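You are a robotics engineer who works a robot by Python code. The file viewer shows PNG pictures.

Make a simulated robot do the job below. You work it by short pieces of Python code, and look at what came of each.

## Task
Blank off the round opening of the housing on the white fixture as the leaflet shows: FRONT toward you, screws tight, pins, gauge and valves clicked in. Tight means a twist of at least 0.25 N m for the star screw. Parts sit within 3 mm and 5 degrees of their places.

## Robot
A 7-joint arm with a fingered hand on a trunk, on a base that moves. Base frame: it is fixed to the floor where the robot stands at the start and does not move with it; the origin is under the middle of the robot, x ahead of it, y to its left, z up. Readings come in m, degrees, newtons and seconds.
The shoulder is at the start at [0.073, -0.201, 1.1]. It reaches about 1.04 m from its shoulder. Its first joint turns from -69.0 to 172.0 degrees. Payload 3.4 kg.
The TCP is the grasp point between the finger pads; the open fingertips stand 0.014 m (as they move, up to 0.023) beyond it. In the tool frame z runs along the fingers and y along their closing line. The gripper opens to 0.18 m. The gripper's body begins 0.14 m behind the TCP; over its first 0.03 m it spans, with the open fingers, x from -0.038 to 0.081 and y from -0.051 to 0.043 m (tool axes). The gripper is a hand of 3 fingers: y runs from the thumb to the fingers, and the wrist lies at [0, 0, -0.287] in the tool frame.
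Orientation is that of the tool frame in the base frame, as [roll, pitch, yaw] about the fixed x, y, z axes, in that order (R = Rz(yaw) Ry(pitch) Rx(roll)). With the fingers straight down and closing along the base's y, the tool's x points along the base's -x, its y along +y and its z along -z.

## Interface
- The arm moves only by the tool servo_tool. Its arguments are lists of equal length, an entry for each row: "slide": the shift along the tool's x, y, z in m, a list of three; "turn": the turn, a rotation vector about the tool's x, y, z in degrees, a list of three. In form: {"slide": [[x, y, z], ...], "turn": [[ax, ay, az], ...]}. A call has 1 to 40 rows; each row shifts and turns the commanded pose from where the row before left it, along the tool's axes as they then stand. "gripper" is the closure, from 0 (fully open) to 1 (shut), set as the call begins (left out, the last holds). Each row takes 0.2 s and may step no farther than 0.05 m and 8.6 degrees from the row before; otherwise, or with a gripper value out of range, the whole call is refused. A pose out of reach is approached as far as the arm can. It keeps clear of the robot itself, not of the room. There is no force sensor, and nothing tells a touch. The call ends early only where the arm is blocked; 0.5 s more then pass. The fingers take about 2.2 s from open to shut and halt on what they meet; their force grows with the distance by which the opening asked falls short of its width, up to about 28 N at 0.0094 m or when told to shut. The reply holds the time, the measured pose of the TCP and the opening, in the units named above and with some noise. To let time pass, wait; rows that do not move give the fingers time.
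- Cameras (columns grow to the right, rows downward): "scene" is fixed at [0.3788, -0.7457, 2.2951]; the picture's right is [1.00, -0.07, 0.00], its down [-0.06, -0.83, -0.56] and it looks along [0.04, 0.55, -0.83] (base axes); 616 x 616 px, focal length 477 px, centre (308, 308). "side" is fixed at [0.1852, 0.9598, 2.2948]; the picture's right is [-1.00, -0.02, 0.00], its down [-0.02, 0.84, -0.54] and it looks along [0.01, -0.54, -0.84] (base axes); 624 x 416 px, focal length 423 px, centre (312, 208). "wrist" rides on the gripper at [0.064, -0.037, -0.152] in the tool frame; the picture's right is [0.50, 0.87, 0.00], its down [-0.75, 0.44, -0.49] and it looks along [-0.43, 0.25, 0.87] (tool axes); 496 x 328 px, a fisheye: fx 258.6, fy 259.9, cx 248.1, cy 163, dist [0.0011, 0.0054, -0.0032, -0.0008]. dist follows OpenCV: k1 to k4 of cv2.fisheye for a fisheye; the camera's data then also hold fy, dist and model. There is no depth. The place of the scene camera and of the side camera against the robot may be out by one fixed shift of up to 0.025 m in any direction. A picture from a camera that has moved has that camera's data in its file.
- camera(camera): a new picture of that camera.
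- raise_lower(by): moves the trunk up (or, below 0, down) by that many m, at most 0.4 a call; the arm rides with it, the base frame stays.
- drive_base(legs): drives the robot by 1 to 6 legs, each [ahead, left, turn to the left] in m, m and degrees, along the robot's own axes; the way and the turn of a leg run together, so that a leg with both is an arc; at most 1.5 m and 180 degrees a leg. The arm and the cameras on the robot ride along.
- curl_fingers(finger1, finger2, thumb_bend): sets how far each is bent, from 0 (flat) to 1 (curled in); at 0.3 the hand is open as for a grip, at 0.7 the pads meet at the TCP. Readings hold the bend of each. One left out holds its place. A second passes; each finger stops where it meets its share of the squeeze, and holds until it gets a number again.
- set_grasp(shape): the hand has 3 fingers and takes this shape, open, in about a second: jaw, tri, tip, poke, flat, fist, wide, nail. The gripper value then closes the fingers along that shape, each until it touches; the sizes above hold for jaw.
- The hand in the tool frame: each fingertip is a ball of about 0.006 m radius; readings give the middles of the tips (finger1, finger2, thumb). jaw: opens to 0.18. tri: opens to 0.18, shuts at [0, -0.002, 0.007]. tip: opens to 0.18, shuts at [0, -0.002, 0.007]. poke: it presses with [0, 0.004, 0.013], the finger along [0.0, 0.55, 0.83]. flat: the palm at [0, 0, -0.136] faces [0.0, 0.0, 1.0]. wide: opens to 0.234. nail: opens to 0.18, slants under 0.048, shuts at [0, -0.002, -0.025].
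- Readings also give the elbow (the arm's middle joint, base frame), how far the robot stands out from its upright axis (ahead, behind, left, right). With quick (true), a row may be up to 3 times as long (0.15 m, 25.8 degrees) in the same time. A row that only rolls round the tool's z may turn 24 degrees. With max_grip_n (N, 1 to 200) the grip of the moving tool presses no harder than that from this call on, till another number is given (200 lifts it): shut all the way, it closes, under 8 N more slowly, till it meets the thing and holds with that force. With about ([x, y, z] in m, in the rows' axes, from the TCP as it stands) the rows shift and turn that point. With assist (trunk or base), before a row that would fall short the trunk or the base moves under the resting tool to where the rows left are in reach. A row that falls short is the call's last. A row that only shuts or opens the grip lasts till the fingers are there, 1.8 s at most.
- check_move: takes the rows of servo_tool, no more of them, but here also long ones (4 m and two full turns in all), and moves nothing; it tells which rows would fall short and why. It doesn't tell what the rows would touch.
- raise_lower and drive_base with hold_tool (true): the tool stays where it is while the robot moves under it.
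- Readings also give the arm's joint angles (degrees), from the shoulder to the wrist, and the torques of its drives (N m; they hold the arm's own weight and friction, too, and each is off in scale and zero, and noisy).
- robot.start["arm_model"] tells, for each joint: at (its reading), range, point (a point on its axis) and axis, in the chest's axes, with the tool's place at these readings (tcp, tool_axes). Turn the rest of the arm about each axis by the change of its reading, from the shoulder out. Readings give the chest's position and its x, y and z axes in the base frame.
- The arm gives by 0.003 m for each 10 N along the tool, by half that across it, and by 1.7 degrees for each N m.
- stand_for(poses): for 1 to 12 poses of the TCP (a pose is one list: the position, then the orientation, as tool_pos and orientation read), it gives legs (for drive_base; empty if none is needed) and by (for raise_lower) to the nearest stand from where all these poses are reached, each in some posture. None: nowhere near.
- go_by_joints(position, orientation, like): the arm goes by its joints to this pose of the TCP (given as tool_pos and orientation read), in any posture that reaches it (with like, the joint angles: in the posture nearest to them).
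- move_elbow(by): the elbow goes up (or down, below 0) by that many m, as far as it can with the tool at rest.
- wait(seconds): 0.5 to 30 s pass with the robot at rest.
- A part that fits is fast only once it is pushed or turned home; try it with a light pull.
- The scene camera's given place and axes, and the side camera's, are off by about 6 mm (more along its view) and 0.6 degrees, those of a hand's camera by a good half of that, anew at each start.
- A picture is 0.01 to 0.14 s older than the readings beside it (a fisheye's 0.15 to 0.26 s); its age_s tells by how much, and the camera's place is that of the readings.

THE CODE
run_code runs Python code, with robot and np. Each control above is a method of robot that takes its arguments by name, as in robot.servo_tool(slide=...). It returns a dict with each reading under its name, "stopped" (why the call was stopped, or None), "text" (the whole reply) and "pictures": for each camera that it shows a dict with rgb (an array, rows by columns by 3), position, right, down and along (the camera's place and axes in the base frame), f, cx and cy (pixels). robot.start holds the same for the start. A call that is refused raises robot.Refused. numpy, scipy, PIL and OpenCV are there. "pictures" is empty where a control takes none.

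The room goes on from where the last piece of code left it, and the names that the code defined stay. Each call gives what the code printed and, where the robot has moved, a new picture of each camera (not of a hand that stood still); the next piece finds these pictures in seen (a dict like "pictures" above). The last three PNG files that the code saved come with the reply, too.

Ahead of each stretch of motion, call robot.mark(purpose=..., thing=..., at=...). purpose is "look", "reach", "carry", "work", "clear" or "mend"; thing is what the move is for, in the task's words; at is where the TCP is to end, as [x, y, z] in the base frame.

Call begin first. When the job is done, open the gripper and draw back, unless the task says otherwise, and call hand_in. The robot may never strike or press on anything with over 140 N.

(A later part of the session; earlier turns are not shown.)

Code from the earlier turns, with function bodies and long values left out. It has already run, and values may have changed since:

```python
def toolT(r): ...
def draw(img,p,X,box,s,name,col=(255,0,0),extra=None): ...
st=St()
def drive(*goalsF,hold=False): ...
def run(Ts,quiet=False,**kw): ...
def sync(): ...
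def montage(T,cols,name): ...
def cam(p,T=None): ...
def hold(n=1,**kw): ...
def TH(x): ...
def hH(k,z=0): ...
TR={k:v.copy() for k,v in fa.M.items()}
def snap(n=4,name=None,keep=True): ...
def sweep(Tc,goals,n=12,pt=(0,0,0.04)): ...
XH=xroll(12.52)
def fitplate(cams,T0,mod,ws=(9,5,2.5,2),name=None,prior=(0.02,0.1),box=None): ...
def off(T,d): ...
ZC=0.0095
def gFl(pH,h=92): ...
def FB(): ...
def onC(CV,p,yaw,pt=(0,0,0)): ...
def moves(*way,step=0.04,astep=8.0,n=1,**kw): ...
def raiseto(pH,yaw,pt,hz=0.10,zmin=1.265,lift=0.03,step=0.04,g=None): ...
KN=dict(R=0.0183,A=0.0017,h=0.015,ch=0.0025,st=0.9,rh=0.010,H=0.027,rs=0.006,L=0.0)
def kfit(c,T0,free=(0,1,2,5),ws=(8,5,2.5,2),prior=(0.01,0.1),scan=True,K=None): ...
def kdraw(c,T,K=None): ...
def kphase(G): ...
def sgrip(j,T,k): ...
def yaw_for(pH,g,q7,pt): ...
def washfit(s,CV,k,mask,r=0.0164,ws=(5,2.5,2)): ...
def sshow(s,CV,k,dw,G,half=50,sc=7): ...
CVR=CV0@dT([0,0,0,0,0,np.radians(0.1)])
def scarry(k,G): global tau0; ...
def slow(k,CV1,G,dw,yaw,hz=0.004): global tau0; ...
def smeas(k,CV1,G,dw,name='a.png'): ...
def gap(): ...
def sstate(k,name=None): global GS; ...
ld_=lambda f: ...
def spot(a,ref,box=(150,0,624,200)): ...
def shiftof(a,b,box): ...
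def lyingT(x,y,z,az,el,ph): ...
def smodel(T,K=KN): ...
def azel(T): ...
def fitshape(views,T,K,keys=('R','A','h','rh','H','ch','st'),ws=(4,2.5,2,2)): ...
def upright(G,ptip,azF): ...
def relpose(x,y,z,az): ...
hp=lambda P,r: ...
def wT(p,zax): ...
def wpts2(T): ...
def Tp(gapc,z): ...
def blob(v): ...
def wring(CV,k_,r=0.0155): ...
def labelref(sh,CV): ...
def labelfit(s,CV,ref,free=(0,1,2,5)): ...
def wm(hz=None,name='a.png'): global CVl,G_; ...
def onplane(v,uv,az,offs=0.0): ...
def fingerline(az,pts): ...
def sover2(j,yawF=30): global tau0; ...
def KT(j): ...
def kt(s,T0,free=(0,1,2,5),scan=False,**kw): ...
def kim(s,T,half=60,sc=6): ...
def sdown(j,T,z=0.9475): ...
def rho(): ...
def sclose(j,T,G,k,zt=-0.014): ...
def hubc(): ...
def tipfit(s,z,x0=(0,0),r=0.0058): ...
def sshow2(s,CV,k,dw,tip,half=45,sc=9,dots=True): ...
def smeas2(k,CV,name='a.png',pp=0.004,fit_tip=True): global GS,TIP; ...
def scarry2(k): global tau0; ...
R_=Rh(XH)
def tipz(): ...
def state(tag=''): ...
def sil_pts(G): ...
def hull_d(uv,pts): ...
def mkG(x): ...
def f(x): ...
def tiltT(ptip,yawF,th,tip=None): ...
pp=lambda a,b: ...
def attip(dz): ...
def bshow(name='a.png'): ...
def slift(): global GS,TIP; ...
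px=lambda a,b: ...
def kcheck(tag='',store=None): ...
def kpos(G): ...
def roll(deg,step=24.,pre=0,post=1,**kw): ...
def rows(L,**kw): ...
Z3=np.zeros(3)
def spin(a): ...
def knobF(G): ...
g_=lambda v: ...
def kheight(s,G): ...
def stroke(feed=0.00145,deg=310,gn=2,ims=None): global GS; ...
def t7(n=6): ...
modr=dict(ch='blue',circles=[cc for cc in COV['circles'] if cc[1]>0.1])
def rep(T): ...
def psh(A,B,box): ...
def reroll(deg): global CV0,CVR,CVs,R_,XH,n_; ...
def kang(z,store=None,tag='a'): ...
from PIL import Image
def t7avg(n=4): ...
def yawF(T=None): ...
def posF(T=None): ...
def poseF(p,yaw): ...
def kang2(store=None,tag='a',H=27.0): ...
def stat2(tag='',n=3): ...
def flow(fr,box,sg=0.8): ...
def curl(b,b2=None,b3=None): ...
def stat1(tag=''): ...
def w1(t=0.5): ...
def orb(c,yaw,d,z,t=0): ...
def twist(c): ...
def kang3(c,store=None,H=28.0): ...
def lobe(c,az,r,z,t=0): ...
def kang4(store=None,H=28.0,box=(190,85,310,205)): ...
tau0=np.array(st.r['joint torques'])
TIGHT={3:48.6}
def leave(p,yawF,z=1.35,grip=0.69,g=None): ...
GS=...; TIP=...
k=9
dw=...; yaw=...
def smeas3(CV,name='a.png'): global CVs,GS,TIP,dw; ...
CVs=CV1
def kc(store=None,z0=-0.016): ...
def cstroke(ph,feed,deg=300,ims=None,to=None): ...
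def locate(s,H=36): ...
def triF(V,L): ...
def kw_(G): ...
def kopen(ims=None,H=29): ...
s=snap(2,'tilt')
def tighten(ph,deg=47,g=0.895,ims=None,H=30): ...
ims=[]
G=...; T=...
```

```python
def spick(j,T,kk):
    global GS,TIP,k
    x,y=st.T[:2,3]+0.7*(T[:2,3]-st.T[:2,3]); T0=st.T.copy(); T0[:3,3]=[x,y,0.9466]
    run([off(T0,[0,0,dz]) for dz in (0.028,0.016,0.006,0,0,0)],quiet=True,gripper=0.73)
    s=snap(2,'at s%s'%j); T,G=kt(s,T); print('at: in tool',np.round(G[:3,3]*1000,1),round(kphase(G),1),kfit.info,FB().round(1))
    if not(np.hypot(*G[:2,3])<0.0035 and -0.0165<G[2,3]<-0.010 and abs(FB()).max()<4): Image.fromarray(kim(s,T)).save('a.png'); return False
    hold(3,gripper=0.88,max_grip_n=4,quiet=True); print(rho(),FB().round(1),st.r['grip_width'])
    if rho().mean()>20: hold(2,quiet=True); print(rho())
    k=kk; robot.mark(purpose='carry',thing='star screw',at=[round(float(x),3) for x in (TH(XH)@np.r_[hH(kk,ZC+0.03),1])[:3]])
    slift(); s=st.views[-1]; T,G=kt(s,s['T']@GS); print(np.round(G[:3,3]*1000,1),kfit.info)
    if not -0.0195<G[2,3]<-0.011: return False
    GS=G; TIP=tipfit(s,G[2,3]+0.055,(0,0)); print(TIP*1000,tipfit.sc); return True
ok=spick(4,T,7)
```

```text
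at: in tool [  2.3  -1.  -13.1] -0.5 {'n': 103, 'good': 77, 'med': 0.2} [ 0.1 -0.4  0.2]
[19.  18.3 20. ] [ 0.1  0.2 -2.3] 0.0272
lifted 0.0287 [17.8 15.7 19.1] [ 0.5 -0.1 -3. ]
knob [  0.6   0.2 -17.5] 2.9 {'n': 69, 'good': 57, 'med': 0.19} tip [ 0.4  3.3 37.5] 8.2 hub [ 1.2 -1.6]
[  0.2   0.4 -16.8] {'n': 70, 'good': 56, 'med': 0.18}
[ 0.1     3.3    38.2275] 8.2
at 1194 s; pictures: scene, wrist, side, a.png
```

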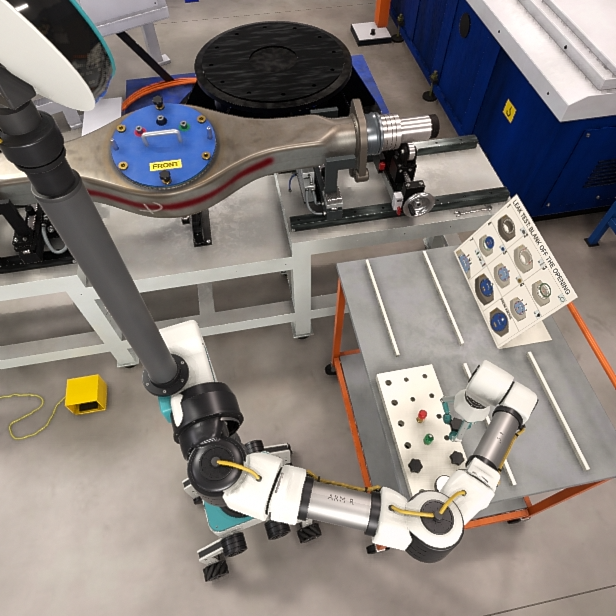

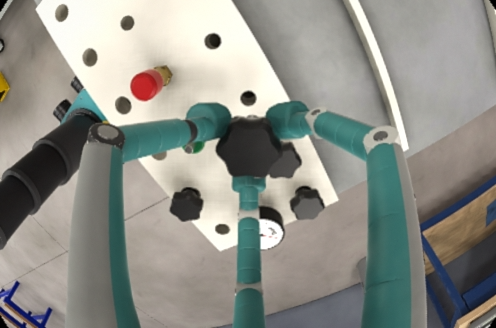

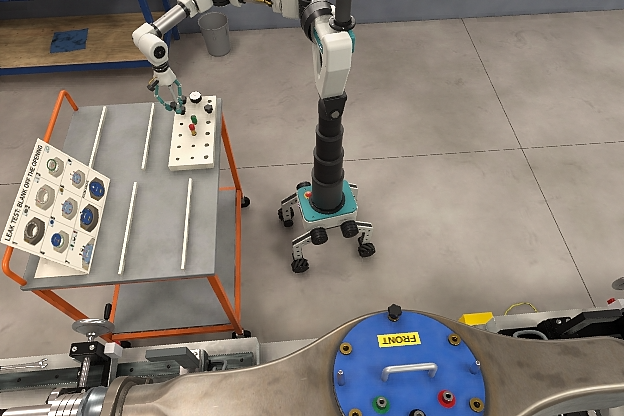

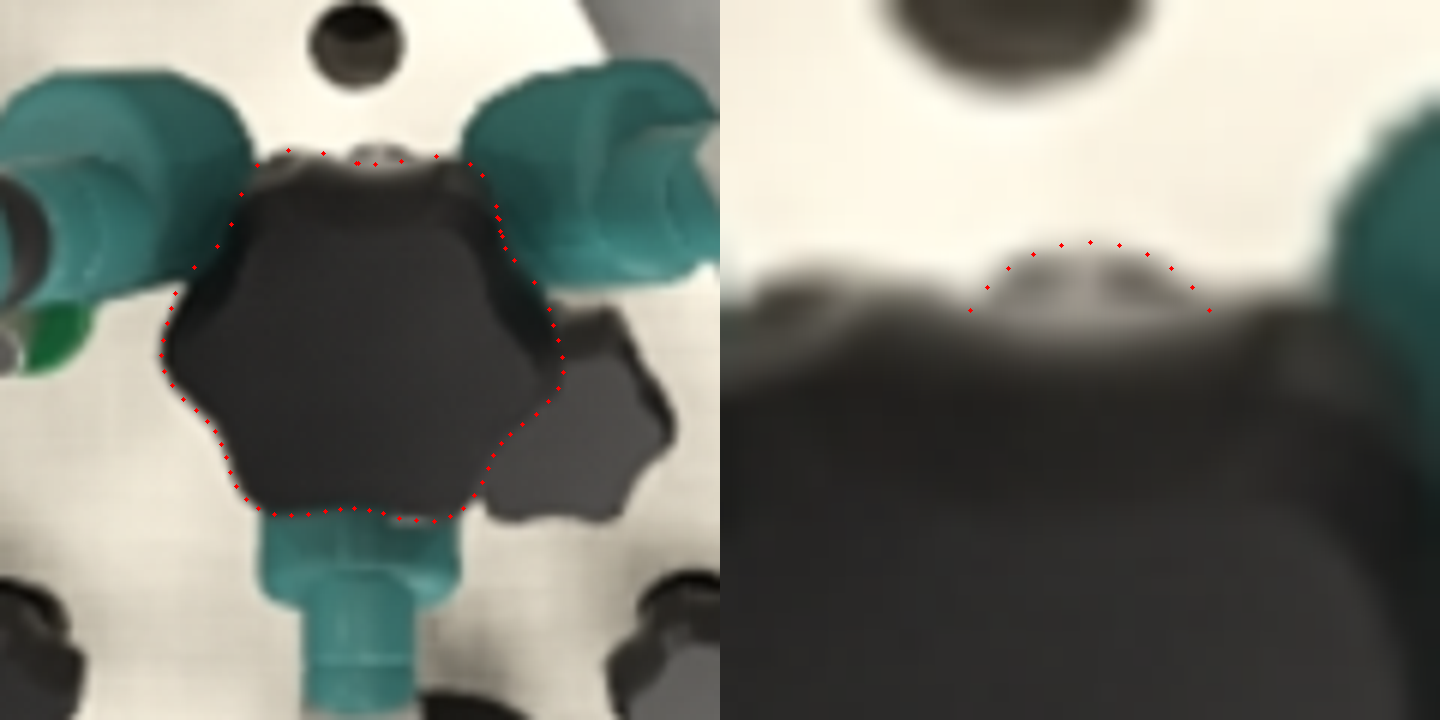

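```python
def scarry3(k):
    global tau0,yaw,CVs,dw
    g=gFl(hH(k,ZC)); yaw=yaw_for(hH(k,ZC),g,-160,TIP); print('yaw',round(yaw,1))
    raiseto(hH(k,ZC),yaw,TIP,hz=0.075,lift=0.02,g=g); print(rho(),st.r['joint angles']); sw=sweep(st.T,[g],8,pt=TIP)
    if sw[:,3].max()>-0.28 or sw[:,4].max()>0.51: print(sw); return None
    drive(g); sync(); moves(onC(CVR,hH(k,0.008+0.024),yaw,TIP),step=0.025,n=4,max_grip_n=2); tau0=np.array(st.r['joint torques']); print(st.r['joint angles'])
    dw=np.array([0,-0.0005,0]); return smeas3(CVR)
out=scarry3(7)
if out: e,eK=out
```

```text
yaw 203.5
[17.6 15.7 19.1] [108.9, 25.5, -90.6, 67.3, -86.2, 94.3, -159.9]
base F [-0.1944 -0.805 ] 93.13 None
[102.7, 26.1, -92.4, 66.5, -89.5, 88.2, -160.0]
  cover [ 1.4  2.1 -1.4] turn 0.1 n [153] med 0.2
  knob [ -0.    0.3 -17. ] 2.3 {'n': 73, 'good': 68, 'med': 0.17} tip [ 0.8  4.3 38. ] 6.9 rho [18.1 17.4 19.5] | washer [0.6 1.1 0. ] {'n': 37, 'r': 16.39, 'med': 0.06} | tip off [ 0.3 -2.  25.6] knob off [ 2.9 -5.2 80.6]
at 1203 s; pictures: scene, wrist, side, a.png
```

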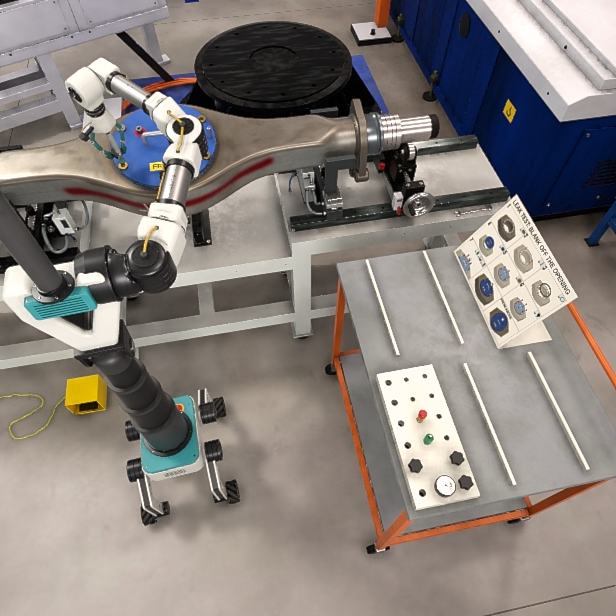

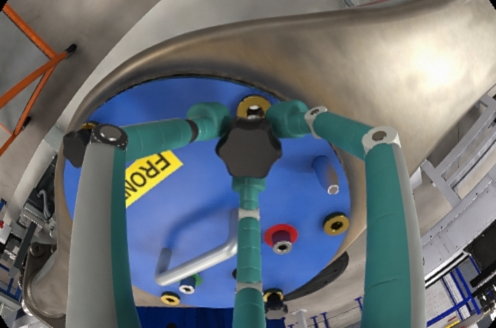

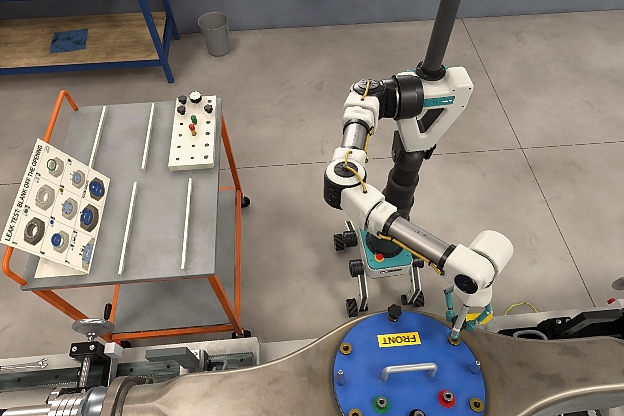

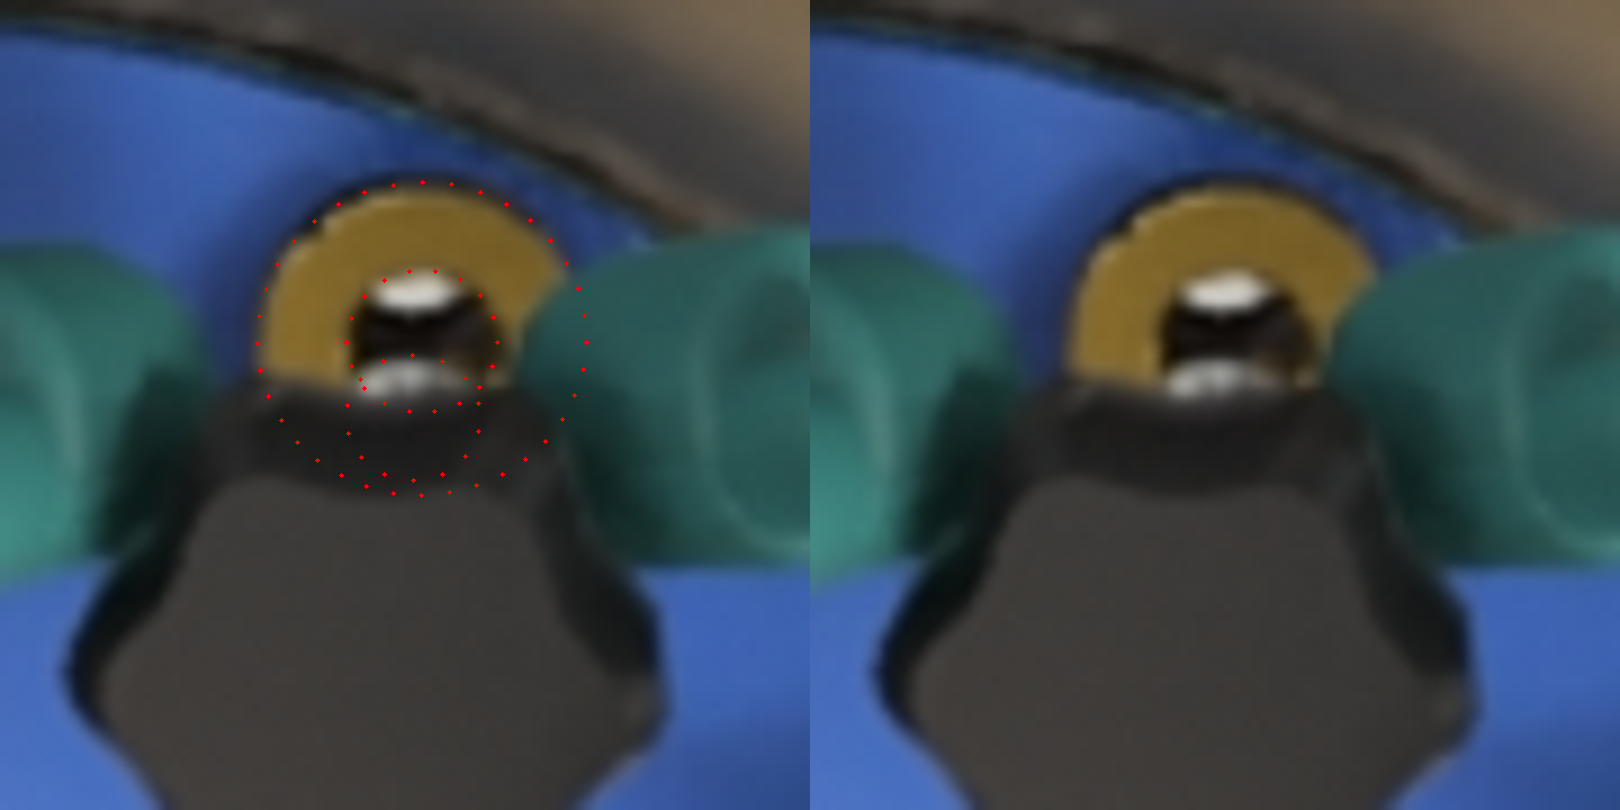

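```python
T1=st.T.copy(); T1[:3,3]+=R_@np.array([-e[0],-e[1],0.0045-e[2]]); moves(T1,step=0.011,n=3); e,eK=smeas3(CVs)
```

```text
cover [ 1.2  2.9 -1.4] turn 0.1 n [156] med 0.23
  knob [  0.1   0.5 -17.4] 1.7 {'n': 73, 'good': 67, 'med': 0.16} tip [ 4.2  3.4 37.6] 7.1 rho [18.1 17.4 19.5] | washer [0.4 1.1 0. ] {'n': 28, 'r': 16.34, 'med': 0.15} | tip off [-1.8 -1.9  5. ] knob off [ 3.3 -2.8 59.9]
at 1205 s; pictures: scene, wrist, side, a.png
```

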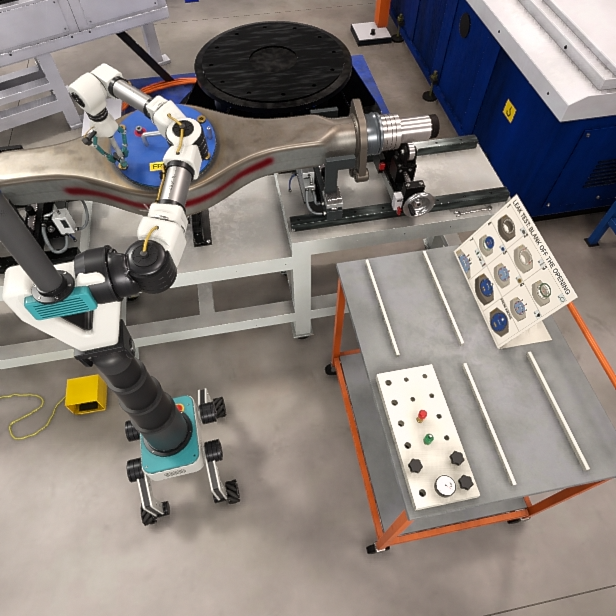

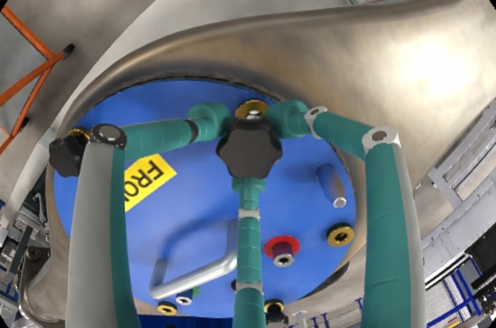

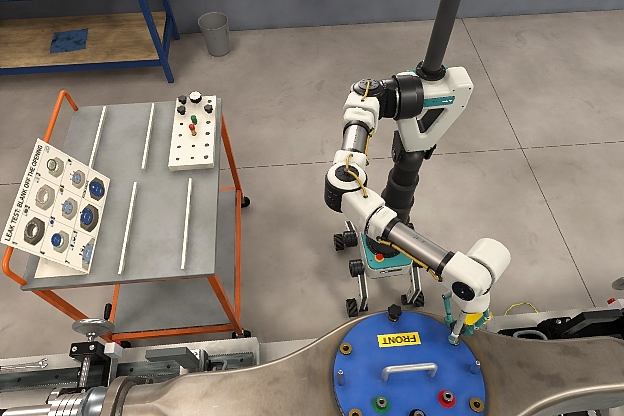

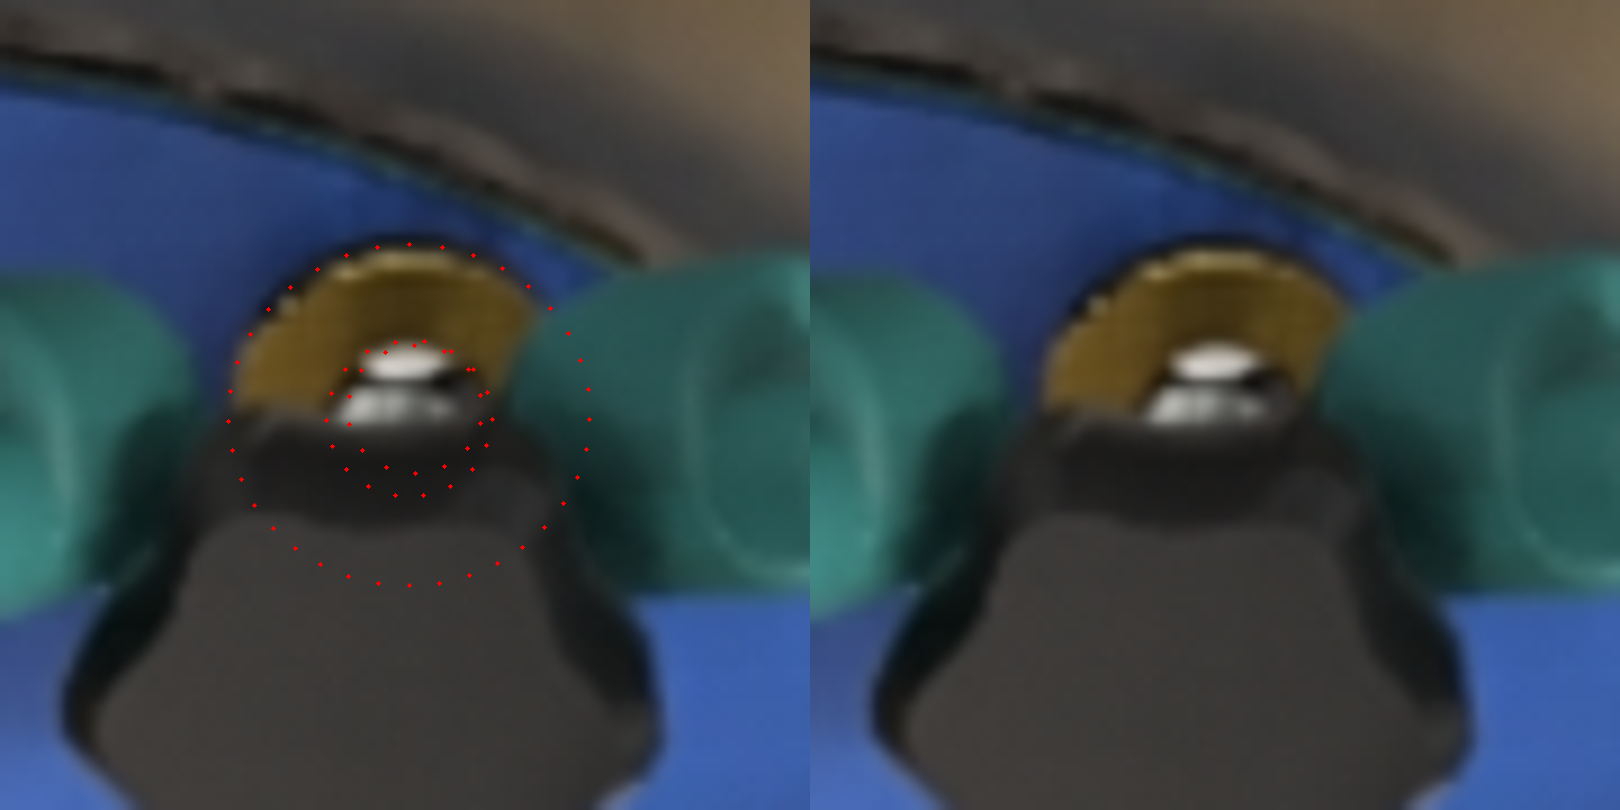

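```python
TIP=np.array([0.0008,0.0043,0.038]); ims=[]
rows([([-0.0005,-0.0003,-0.003],0),([0,0,-0.003],0),([0,0,-0.003],0),(Z3,0),(Z3,0),(Z3,0)]); stat1('in'); G=kc(ims)
montage(ims,1,'a.png')
```

```text
in 1205.8 q7 -160.5 t7 0.1 F [ 0.5 -0.3  0.9] pos [ 2.1 -1.6 31.6] rho [18.1 17.4 19.5] az [-1.  0. -1.] z [7.7 7.3 6.9]
   knob [ -0.1   0.6 -17.2] 2.2 {'n': 74, 'good': 64, 'med': 0.14} off [ 2.9 -2.9 50.8] rho [18.1 17.4 19.5]
at 1206 s; pictures: scene, wrist, side, a.png
```

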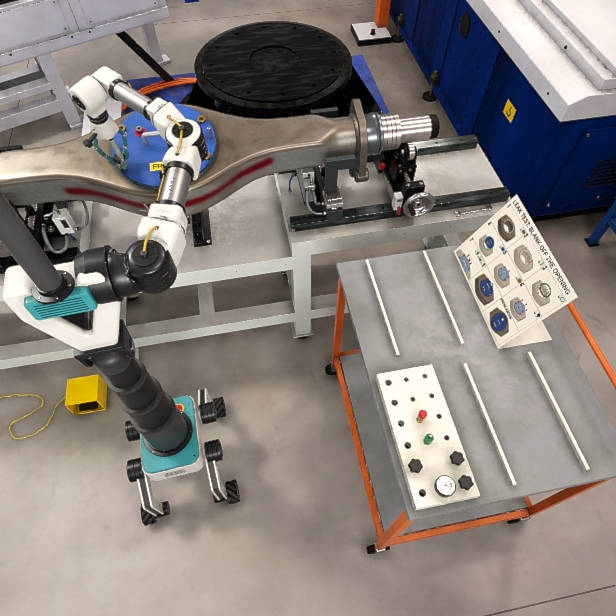

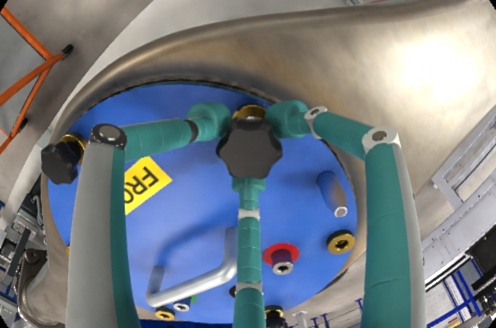

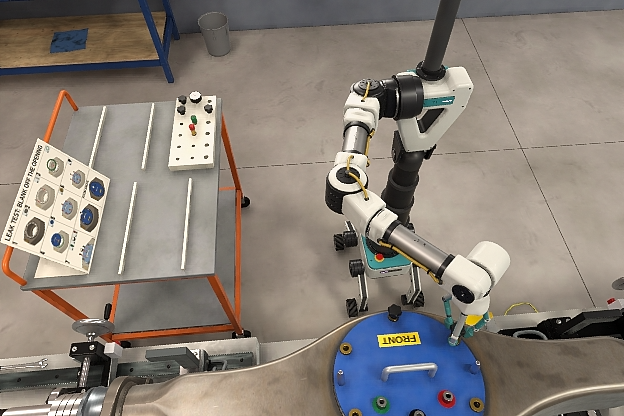

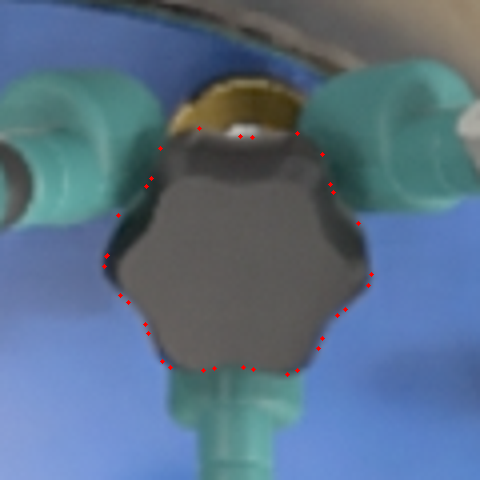

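```python
ims=[]
rows([([0,0,-0.003],0),([-0.001,0.0013,-0.002],0),([-0.001,0.0013,-0.002],0),([-0.0009,0.0013,-0.001],0),(Z3,0),(Z3,0),(Z3,0)]); stat1('down'); G=kc(ims)
if G is not None and G[2,3]>-0.0195:
    h=kc.e[2]; dz=max(-0.007,-(posF(st.T)[2]*0+ (h+G[2,3]+0.0180-0.0378)))
    rows([([-kc.e[0]/2,(0.001-kc.e[1])/2,dz/2],0)]*2+[(Z3,0)]*3); stat1('down'); G=kc(ims)
montage(ims,2,'a.png')
```

```text
down 1207.3 q7 -161.2 t7 0.06 F [ 0.1 -0.3  0.4] pos [-2.   2.9 23.4] rho [16.3 15.7 16.7] az [-1. -1.  0.] z [6.4 6.1 7.4]
   knob [ -0.5   0.4 -16.6] 0.7 {'n': 72, 'good': 54, 'med': 0.21} off [ 0.6  1.  42.2] rho [16.3 15.7 16.7]
down 1208.4 q7 -161.2 t7 0.05 F [ 0.7 -0.5  0.1] pos [-2.2  2.2 18.9] rho [15.4 15.5 17.8] az [ 0.  0. -0.] z [5.7 6.9 7.5]
   knob [ -2.1  -0.9 -17.3] -0.4 {'n': 70, 'good': 54, 'med': 0.23} off [ 2.   0.5 37.1] rho [15.4 15.5 17.8]
at 1208 s; pictures: scene, wrist, side, a.png
```

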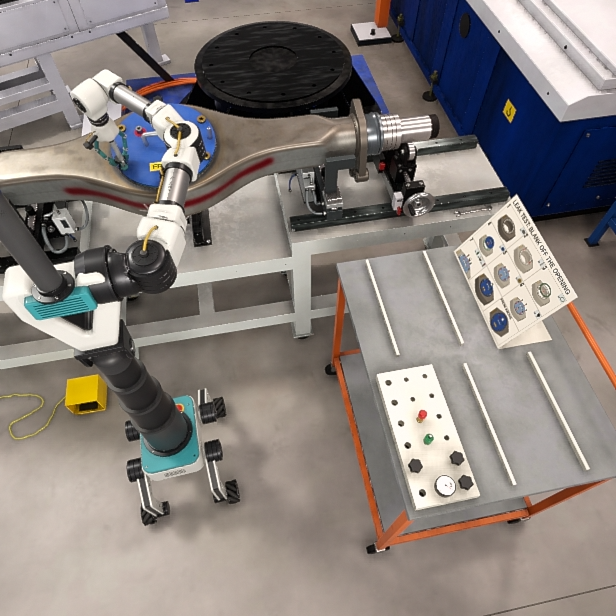

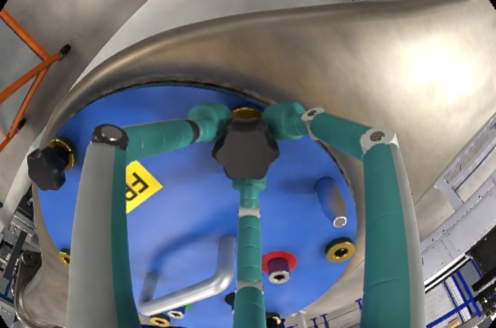

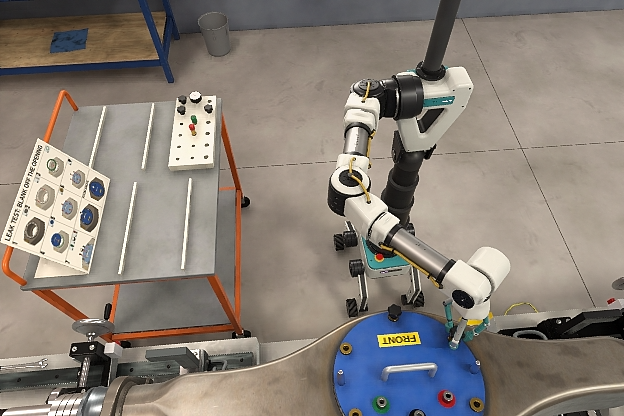

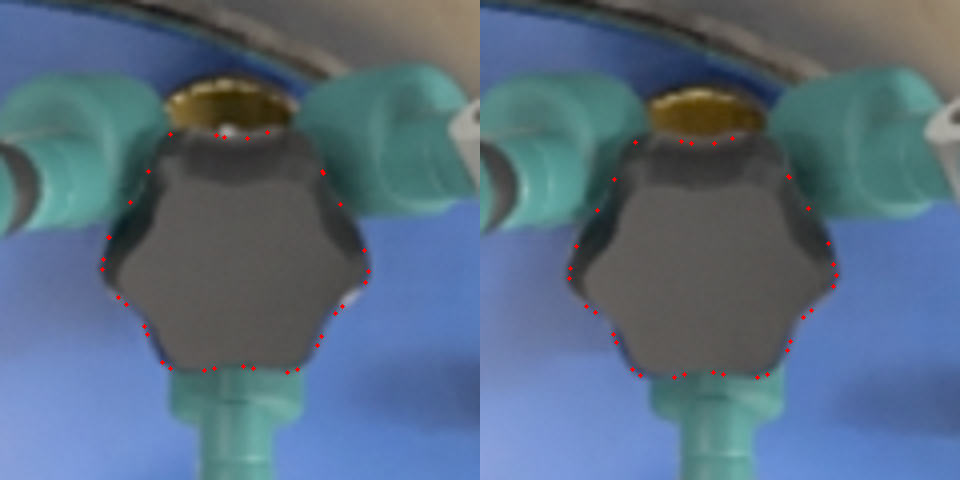

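```python
def kh(G): return round(posF(toolT(st.r))[2]-G[2,3]*1000,1)
def kat(G): return posF(toolT(st.r)@G)[:2].round(1)
robot.mark(purpose='work',thing='star screw (front left)',at=[round(float(x),3) for x in st.T[:3,3]])
ims=[]; print(kh(G),kat(G),posF())
rows(spin(95)+[(Z3,0)]); stat1('roll'); G=kc(ims); print(kh(G),kat(G))
if G is not None and -0.021<G[2,3]<-0.012 and rho().min()>13 and np.hypot(*G[:2,3])<0.004:
    rows(spin(165-st.r['joint angles'][6])+[(Z3,0)]); stat1('roll'); G=kc(ims); print(kh(G),kat(G))
montage(ims,2,'a.png')
```

```text
36.1 [0.2 2.3] [-2.728   2.4242 18.3843]
roll 1210.1 q7 -65.8 t7 0.14 F [ 3.1 -1.5 -0.7] pos [-2.1  2.  18.4] rho [15.4 16.1 16.8] az [ 0. -5.  1.] z [5.7 6.4 7.2]
   knob [  0.9  -1.5 -24.1] -14.1 {'n': 63, 'good': 44, 'med': 0.27} off [-2.1  0.9 43.9] rho [15.4 16.1 16.8]
42.5 [-3.8  2.5]
at 1210 s; pictures: scene, wrist, side, a.png
```

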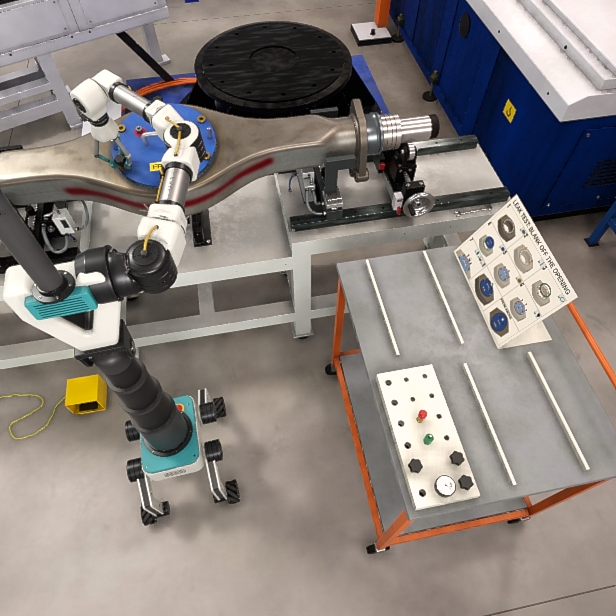

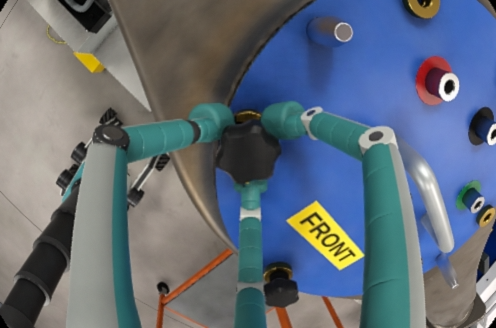

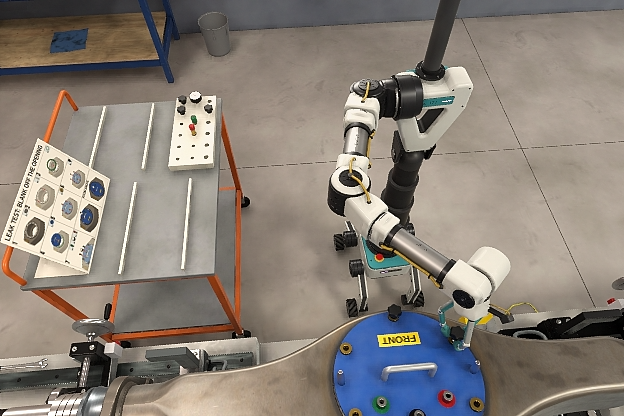

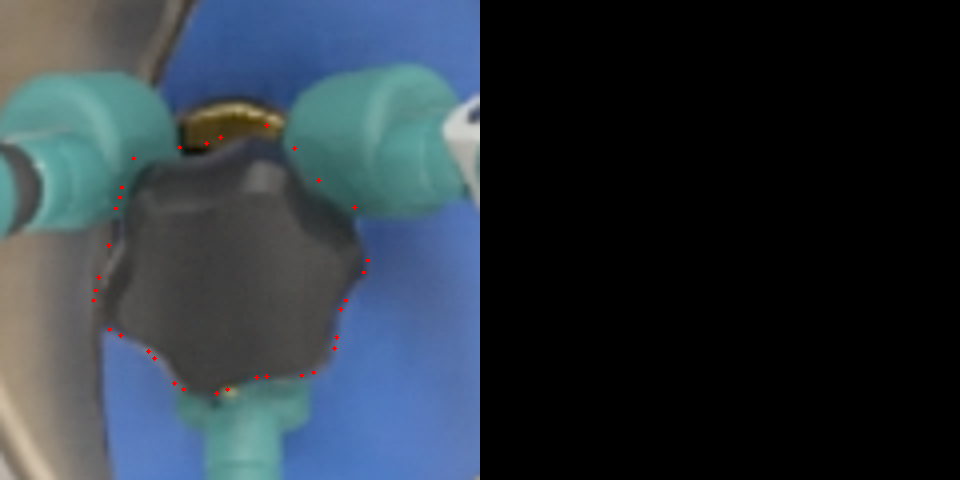

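```python
ims=[]; G=kopen(ims,H=36.5); print(kat(G))
rows([([0.002,-0.0007,0.0007],4)]+spin(161-st.r['joint angles'][6])+[(Z3,0)]); stat1('roll'); G=kopen(ims,H=35.3); G=kc(ims); print(kh(G),kat(G))
montage(ims,3,'a.png')
```

```text
KNOB 57.1 angle 39.8 phase -14.4 at [-0.3  0.1] {'n': 73, 'good': 60, 'med': 0.22}
[-0.3  0.1]
roll 1213.0 q7 164.7 t7 0.13 F [-0.7 -1.8 -4. ] pos [ 1.2  1.7 17.8] rho [17.7 16.3 17.4] az [-3. -4.  0.] z [7.  6.8 7. ]
   KNOB 44.9 angle 27.2 phase -17.5 at [0.6 0.7] {'n': 61, 'good': 57, 'med': 0.17}
   knob [  1.4  -0.2 -18. ] -17.6 {'n': 60, 'good': 56, 'med': 0.12} off [ 1.  -1.5 38.5] rho [17.7 16.3 17.4]
35.8 [0.6 0.5]
at 1213 s; pictures: scene, wrist, side, a.png
```

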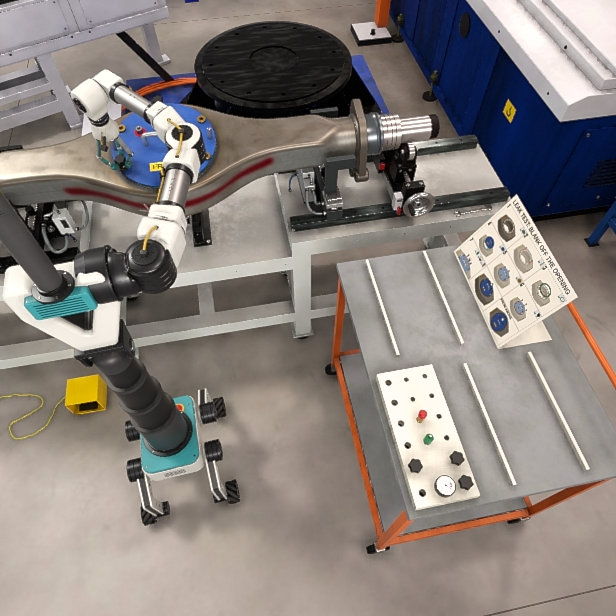

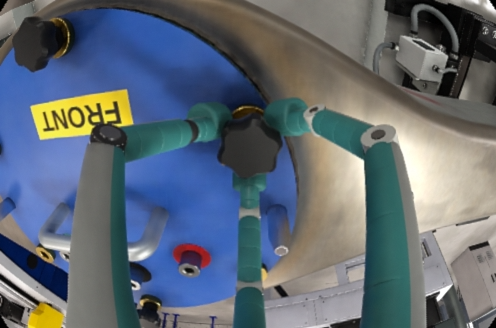

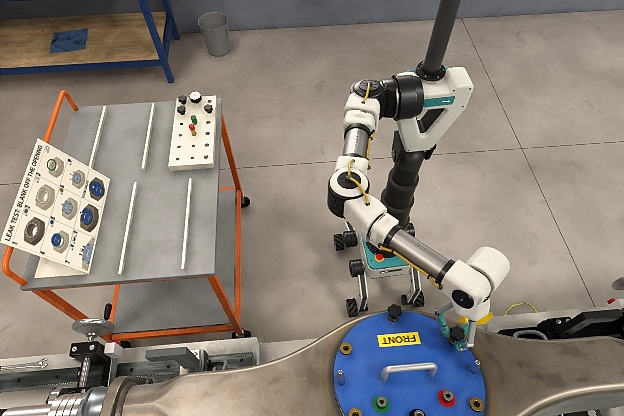

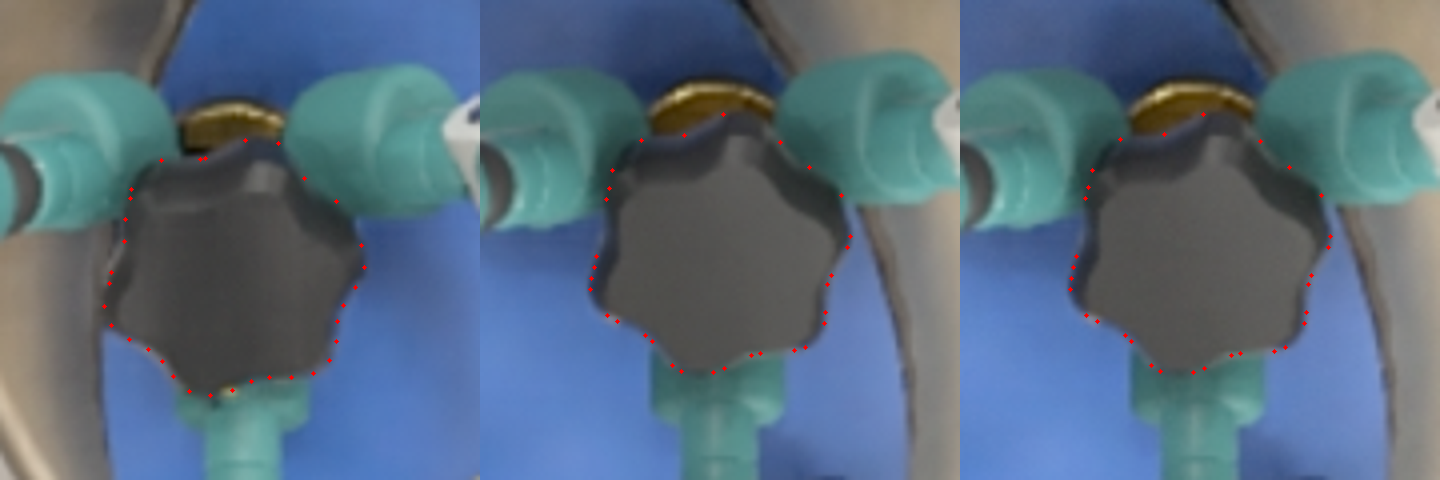

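```python
def cstroke(ph,d,deg=300,ims=None,to=None,H=33):
    "let go, wind back to the grooves, take hold lightly and turn"
    q7=st.r['joint angles'][6]; back=ph+60*np.floor((-136-q7-ph)/60+0.5)
    if q7+back<-163: back+=60
    rows([(Z3,0),(np.array(d)/1000,-4)]+spin(back+4),gripper=0.75)
    dg=deg if to is None else to-st.r['joint angles'][6]
    rows([(Z3,0)]*2+spin(dg)+[(Z3,0)],gripper=0.875,max_grip_n=2); stat1('stroke %d'%dg); return kopen(ims,H)
ims=[]; Hs=35.8
for d in ([0.8,-1.2,0.4],[0,0,-1.5],[0,0,-1.5]):
    Hs-=1.5; G=cstroke(kphase(G),d,ims=ims,to=167,H=Hs)
    if abs(kphase(G))>24 or np.hypot(*G[:2,3])>0.004: break
montage(ims,3,'a.png')
```

```text
stroke 319 1222.9 q7 167.1 t7 0.06 F [-1.7 -1.3 -7.2] pos [-1.1  0.8 18.1] rho [18.3 16.8 19.9] az [-2.  0.  1.] z [7.1 7.5 6.8]
   KNOB 55.5 angle 38.5 phase -8.6 at [-1.6  0.4] {'n': 65, 'good': 61, 'med': 0.14}
stroke 308 1231.6 q7 166.6 t7 0.19 F [ 0.5 -1.7 -4.1] pos [ 0.1  1.2 19.3] rho [21.2 18.4 19.7] az [-2. -1.  0.] z [7.2 8.2 8.3]
   KNOB 57.5 angle 40.0 phase -6.6 at [-0.8  1.1] {'n': 71, 'good': 59, 'med': 0.17}
stroke 306 1240.6 q7 166.9 t7 0.04 F [-1.6 -0.4 -4.9] pos [-0.1 -0.3 15.8] rho [20.8 19.1 19.7] az [ 0. -2. -1.] z [7.2 6.6 6.8]
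   KNOB 58.0 angle 40.7 phase -6.2 at [-1.  -1.5] {'n': 65, 'good': 53, 'med': 0.15}
at 1241 s; pictures: scene, wrist, side, a.png
```

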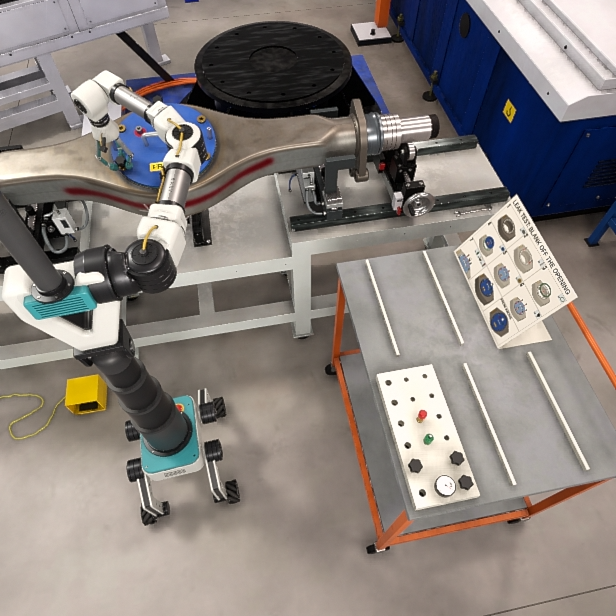

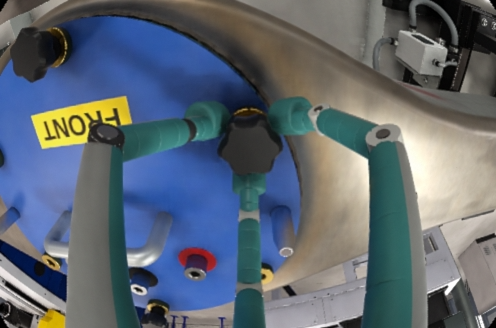

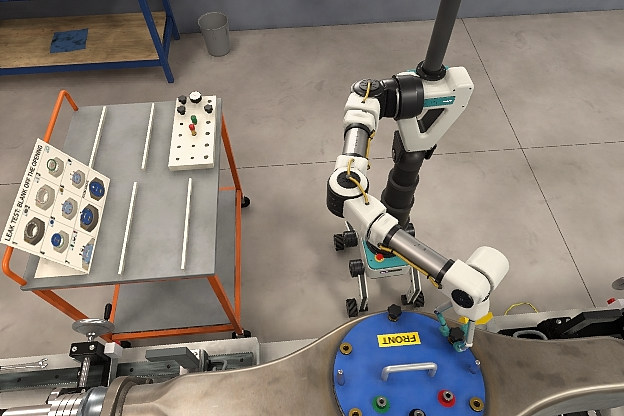

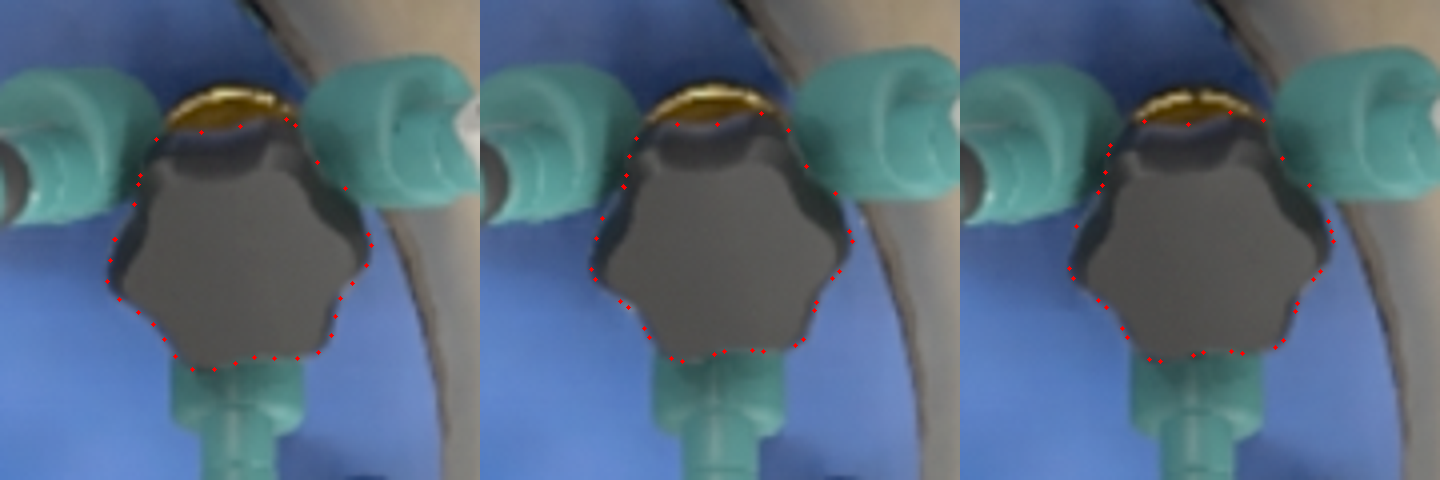

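```python
ims=[]; G=cstroke(kphase(G),[-0.8,0,-2.4],ims=ims,to=121,H=29.5); a0=kw_(G)
rows(spin(45)+[(Z3,0)]); stat1('more'); G=kopen(ims,H=29); montage(ims,2,'a.png')
```

```text
stroke 260 1249.3 q7 121.1 t7 0.09 F [-0.   0.6 -6. ] pos [-1.7  1.8 13.9] rho [18.1 17.4 18.1] az [-3. -2. -1.] z [7.1 6.8 7.1]
   KNOB 7.0 angle 49.7 phase -11.4 at [-2.2  0.4] {'n': 69, 'good': 60, 'med': 0.16}
more 1251.7 q7 166.4 t7 -0.03 F [ 0.  -2.5 -6.5] pos [ 0.3  0.9 13.7] rho [17.  18.3 19.1] az [-0.  0.  1.] z [7.9 7.5 7.8]
   KNOB 16.6 angle 59.7 phase 13.3 at [0.2 1.9] {'n': 79, 'good': 59, 'med': 0.24}
at 1252 s; pictures: scene, wrist, side, a.png
```

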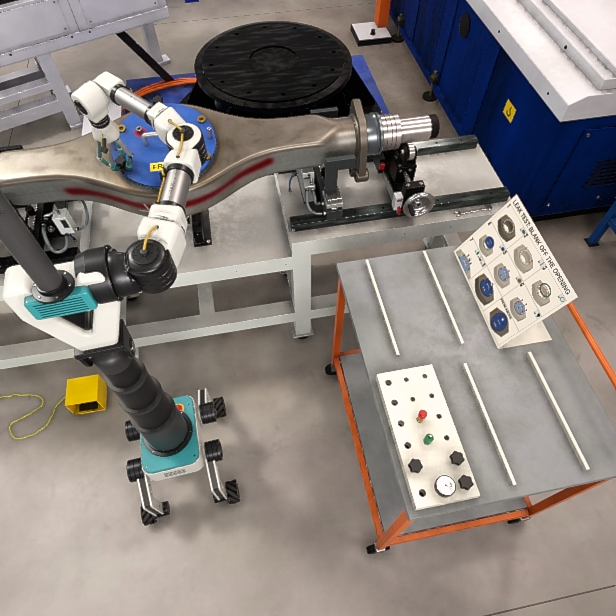

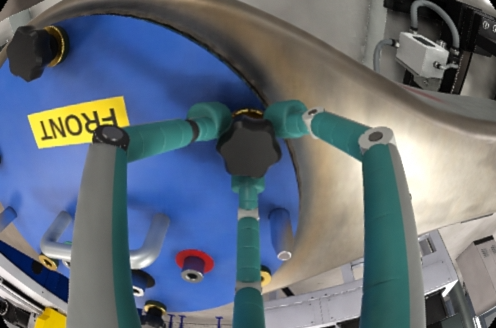

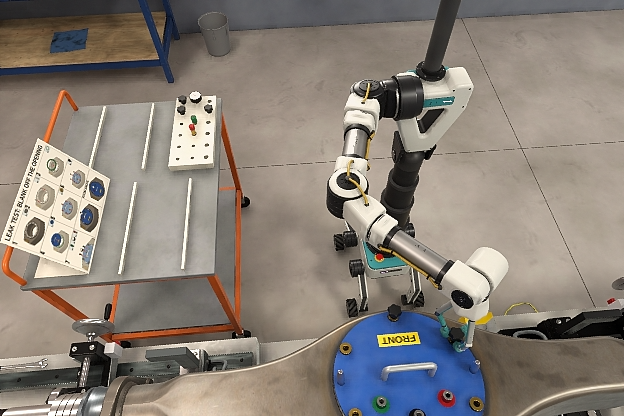

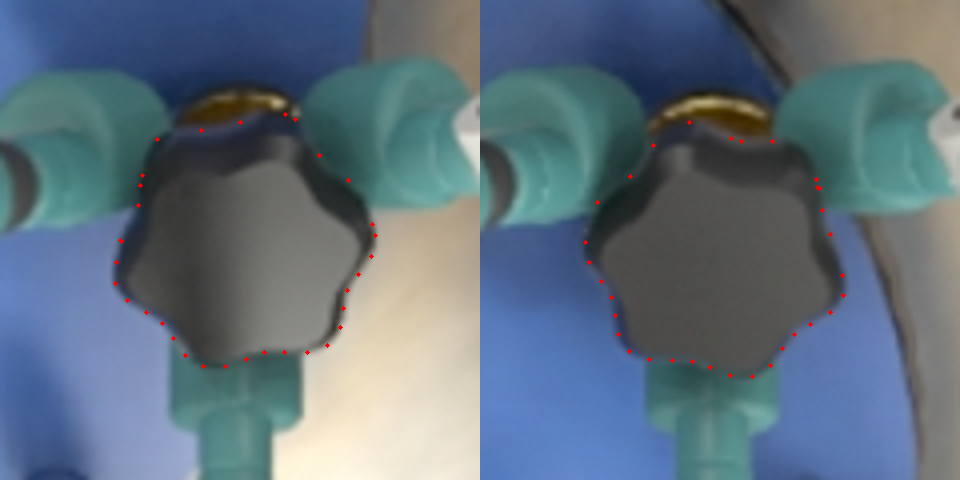

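```python
def tight2(ph,q0=-55,deg=47,g=0.895,ims=None,H=29,d=(0,0,0),opened=False):
    q7=st.r['joint angles'][6]; back=ph+60*np.round((q0-q7-ph)/60)
    rows(([] if opened else [(Z3,0)])+[(np.array(d)/1000,np.clip(back,-4,4))]+(spin(back-np.clip(back,-4,4)) if abs(back)>4 else []),gripper=0.76)
    rows([(Z3,0)]*3,gripper=0.875,max_grip_n=2); stat1('hold')
    rows([(Z3,0)]*2+spin(deg),gripper=g,max_grip_n=200); stat1('twist')
    rows([(Z3,0)]*4,gripper=0.76); return kopen(ims,H)
ims=[]; G=tight2(kphase(G),ims=ims); montage(ims,1,'a.png')
```

```text
hold 1260.9 q7 -60.5 t7 0.07 F [-0.7 -2.  -8.4] pos [-1.5 -0.1 12.9] rho [17.6 16.  17.9] az [2. 0. 1.] z [6.9 7.  8.2]
twist 1262.8 q7 -14.0 t7 0.18 F [ -3.5  -4.5 -13.4] pos [-2.2 -0.  11.1] rho [15.2 15.  17.5] az [-10.   3.  -1.] z [6.7 6.6 7.5]
   KNOB 44.8 angle 27.5 phase -18.6 at [-1.1  0.2] {'n': 81, 'good': 60, 'med': 0.26}
at 1265 s; pictures: scene, wrist, side, a.png
```

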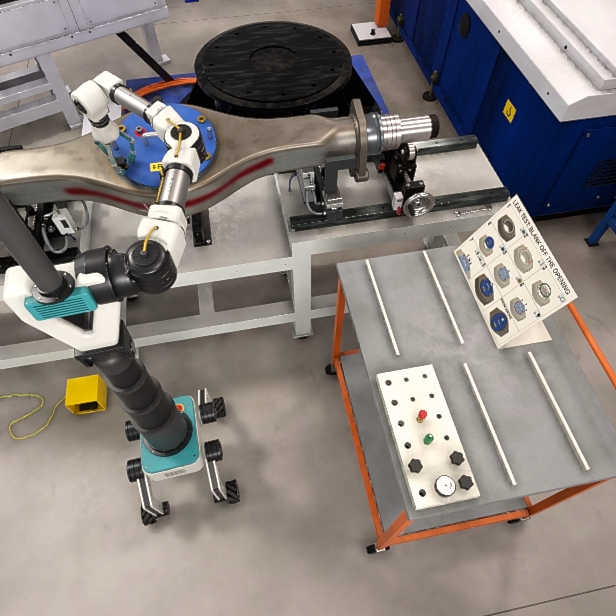

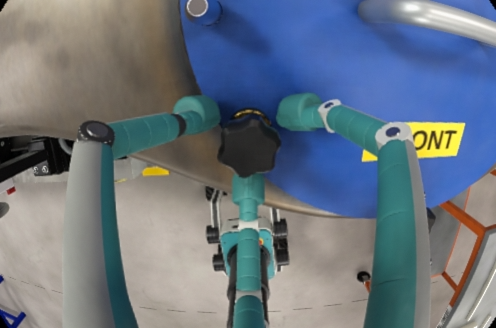

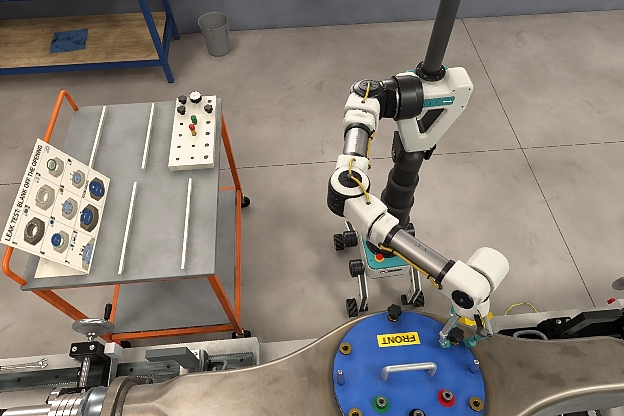

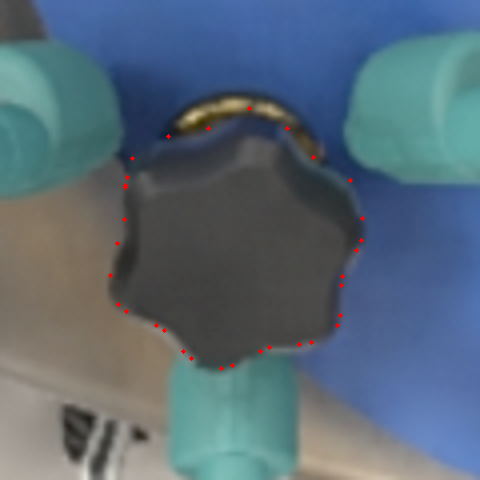

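```python
ims=[]; G=tight2(kphase(G),q0=-32,ims=ims,g=0.90,opened=True); montage(ims,1,'a.png')
```

```text
hold 1268.2 q7 -32.2 t7 0.01 F [-0.2 -1.2 -5.5] pos [-1.1  0.  12. ] rho [16.6 17.4 17.6] az [ 2.  3. -2.] z [7.  7.1 7.1]
twist 1270.0 q7 14.8 t7 0.28 F [-10.4   2.1 -13.5] pos [-4.6  0.7  7.8] rho [15.9  8.5 11.4] az [-28.   9.   2.] z [4.9 4.7 6.5]
   KNOB 4.7 angle 47.5 phase -27.3 at [-0.8  0.5] {'n': 90, 'good': 75, 'med': 0.17}
at 1272 s; pictures: scene, wrist, side, a.png
```

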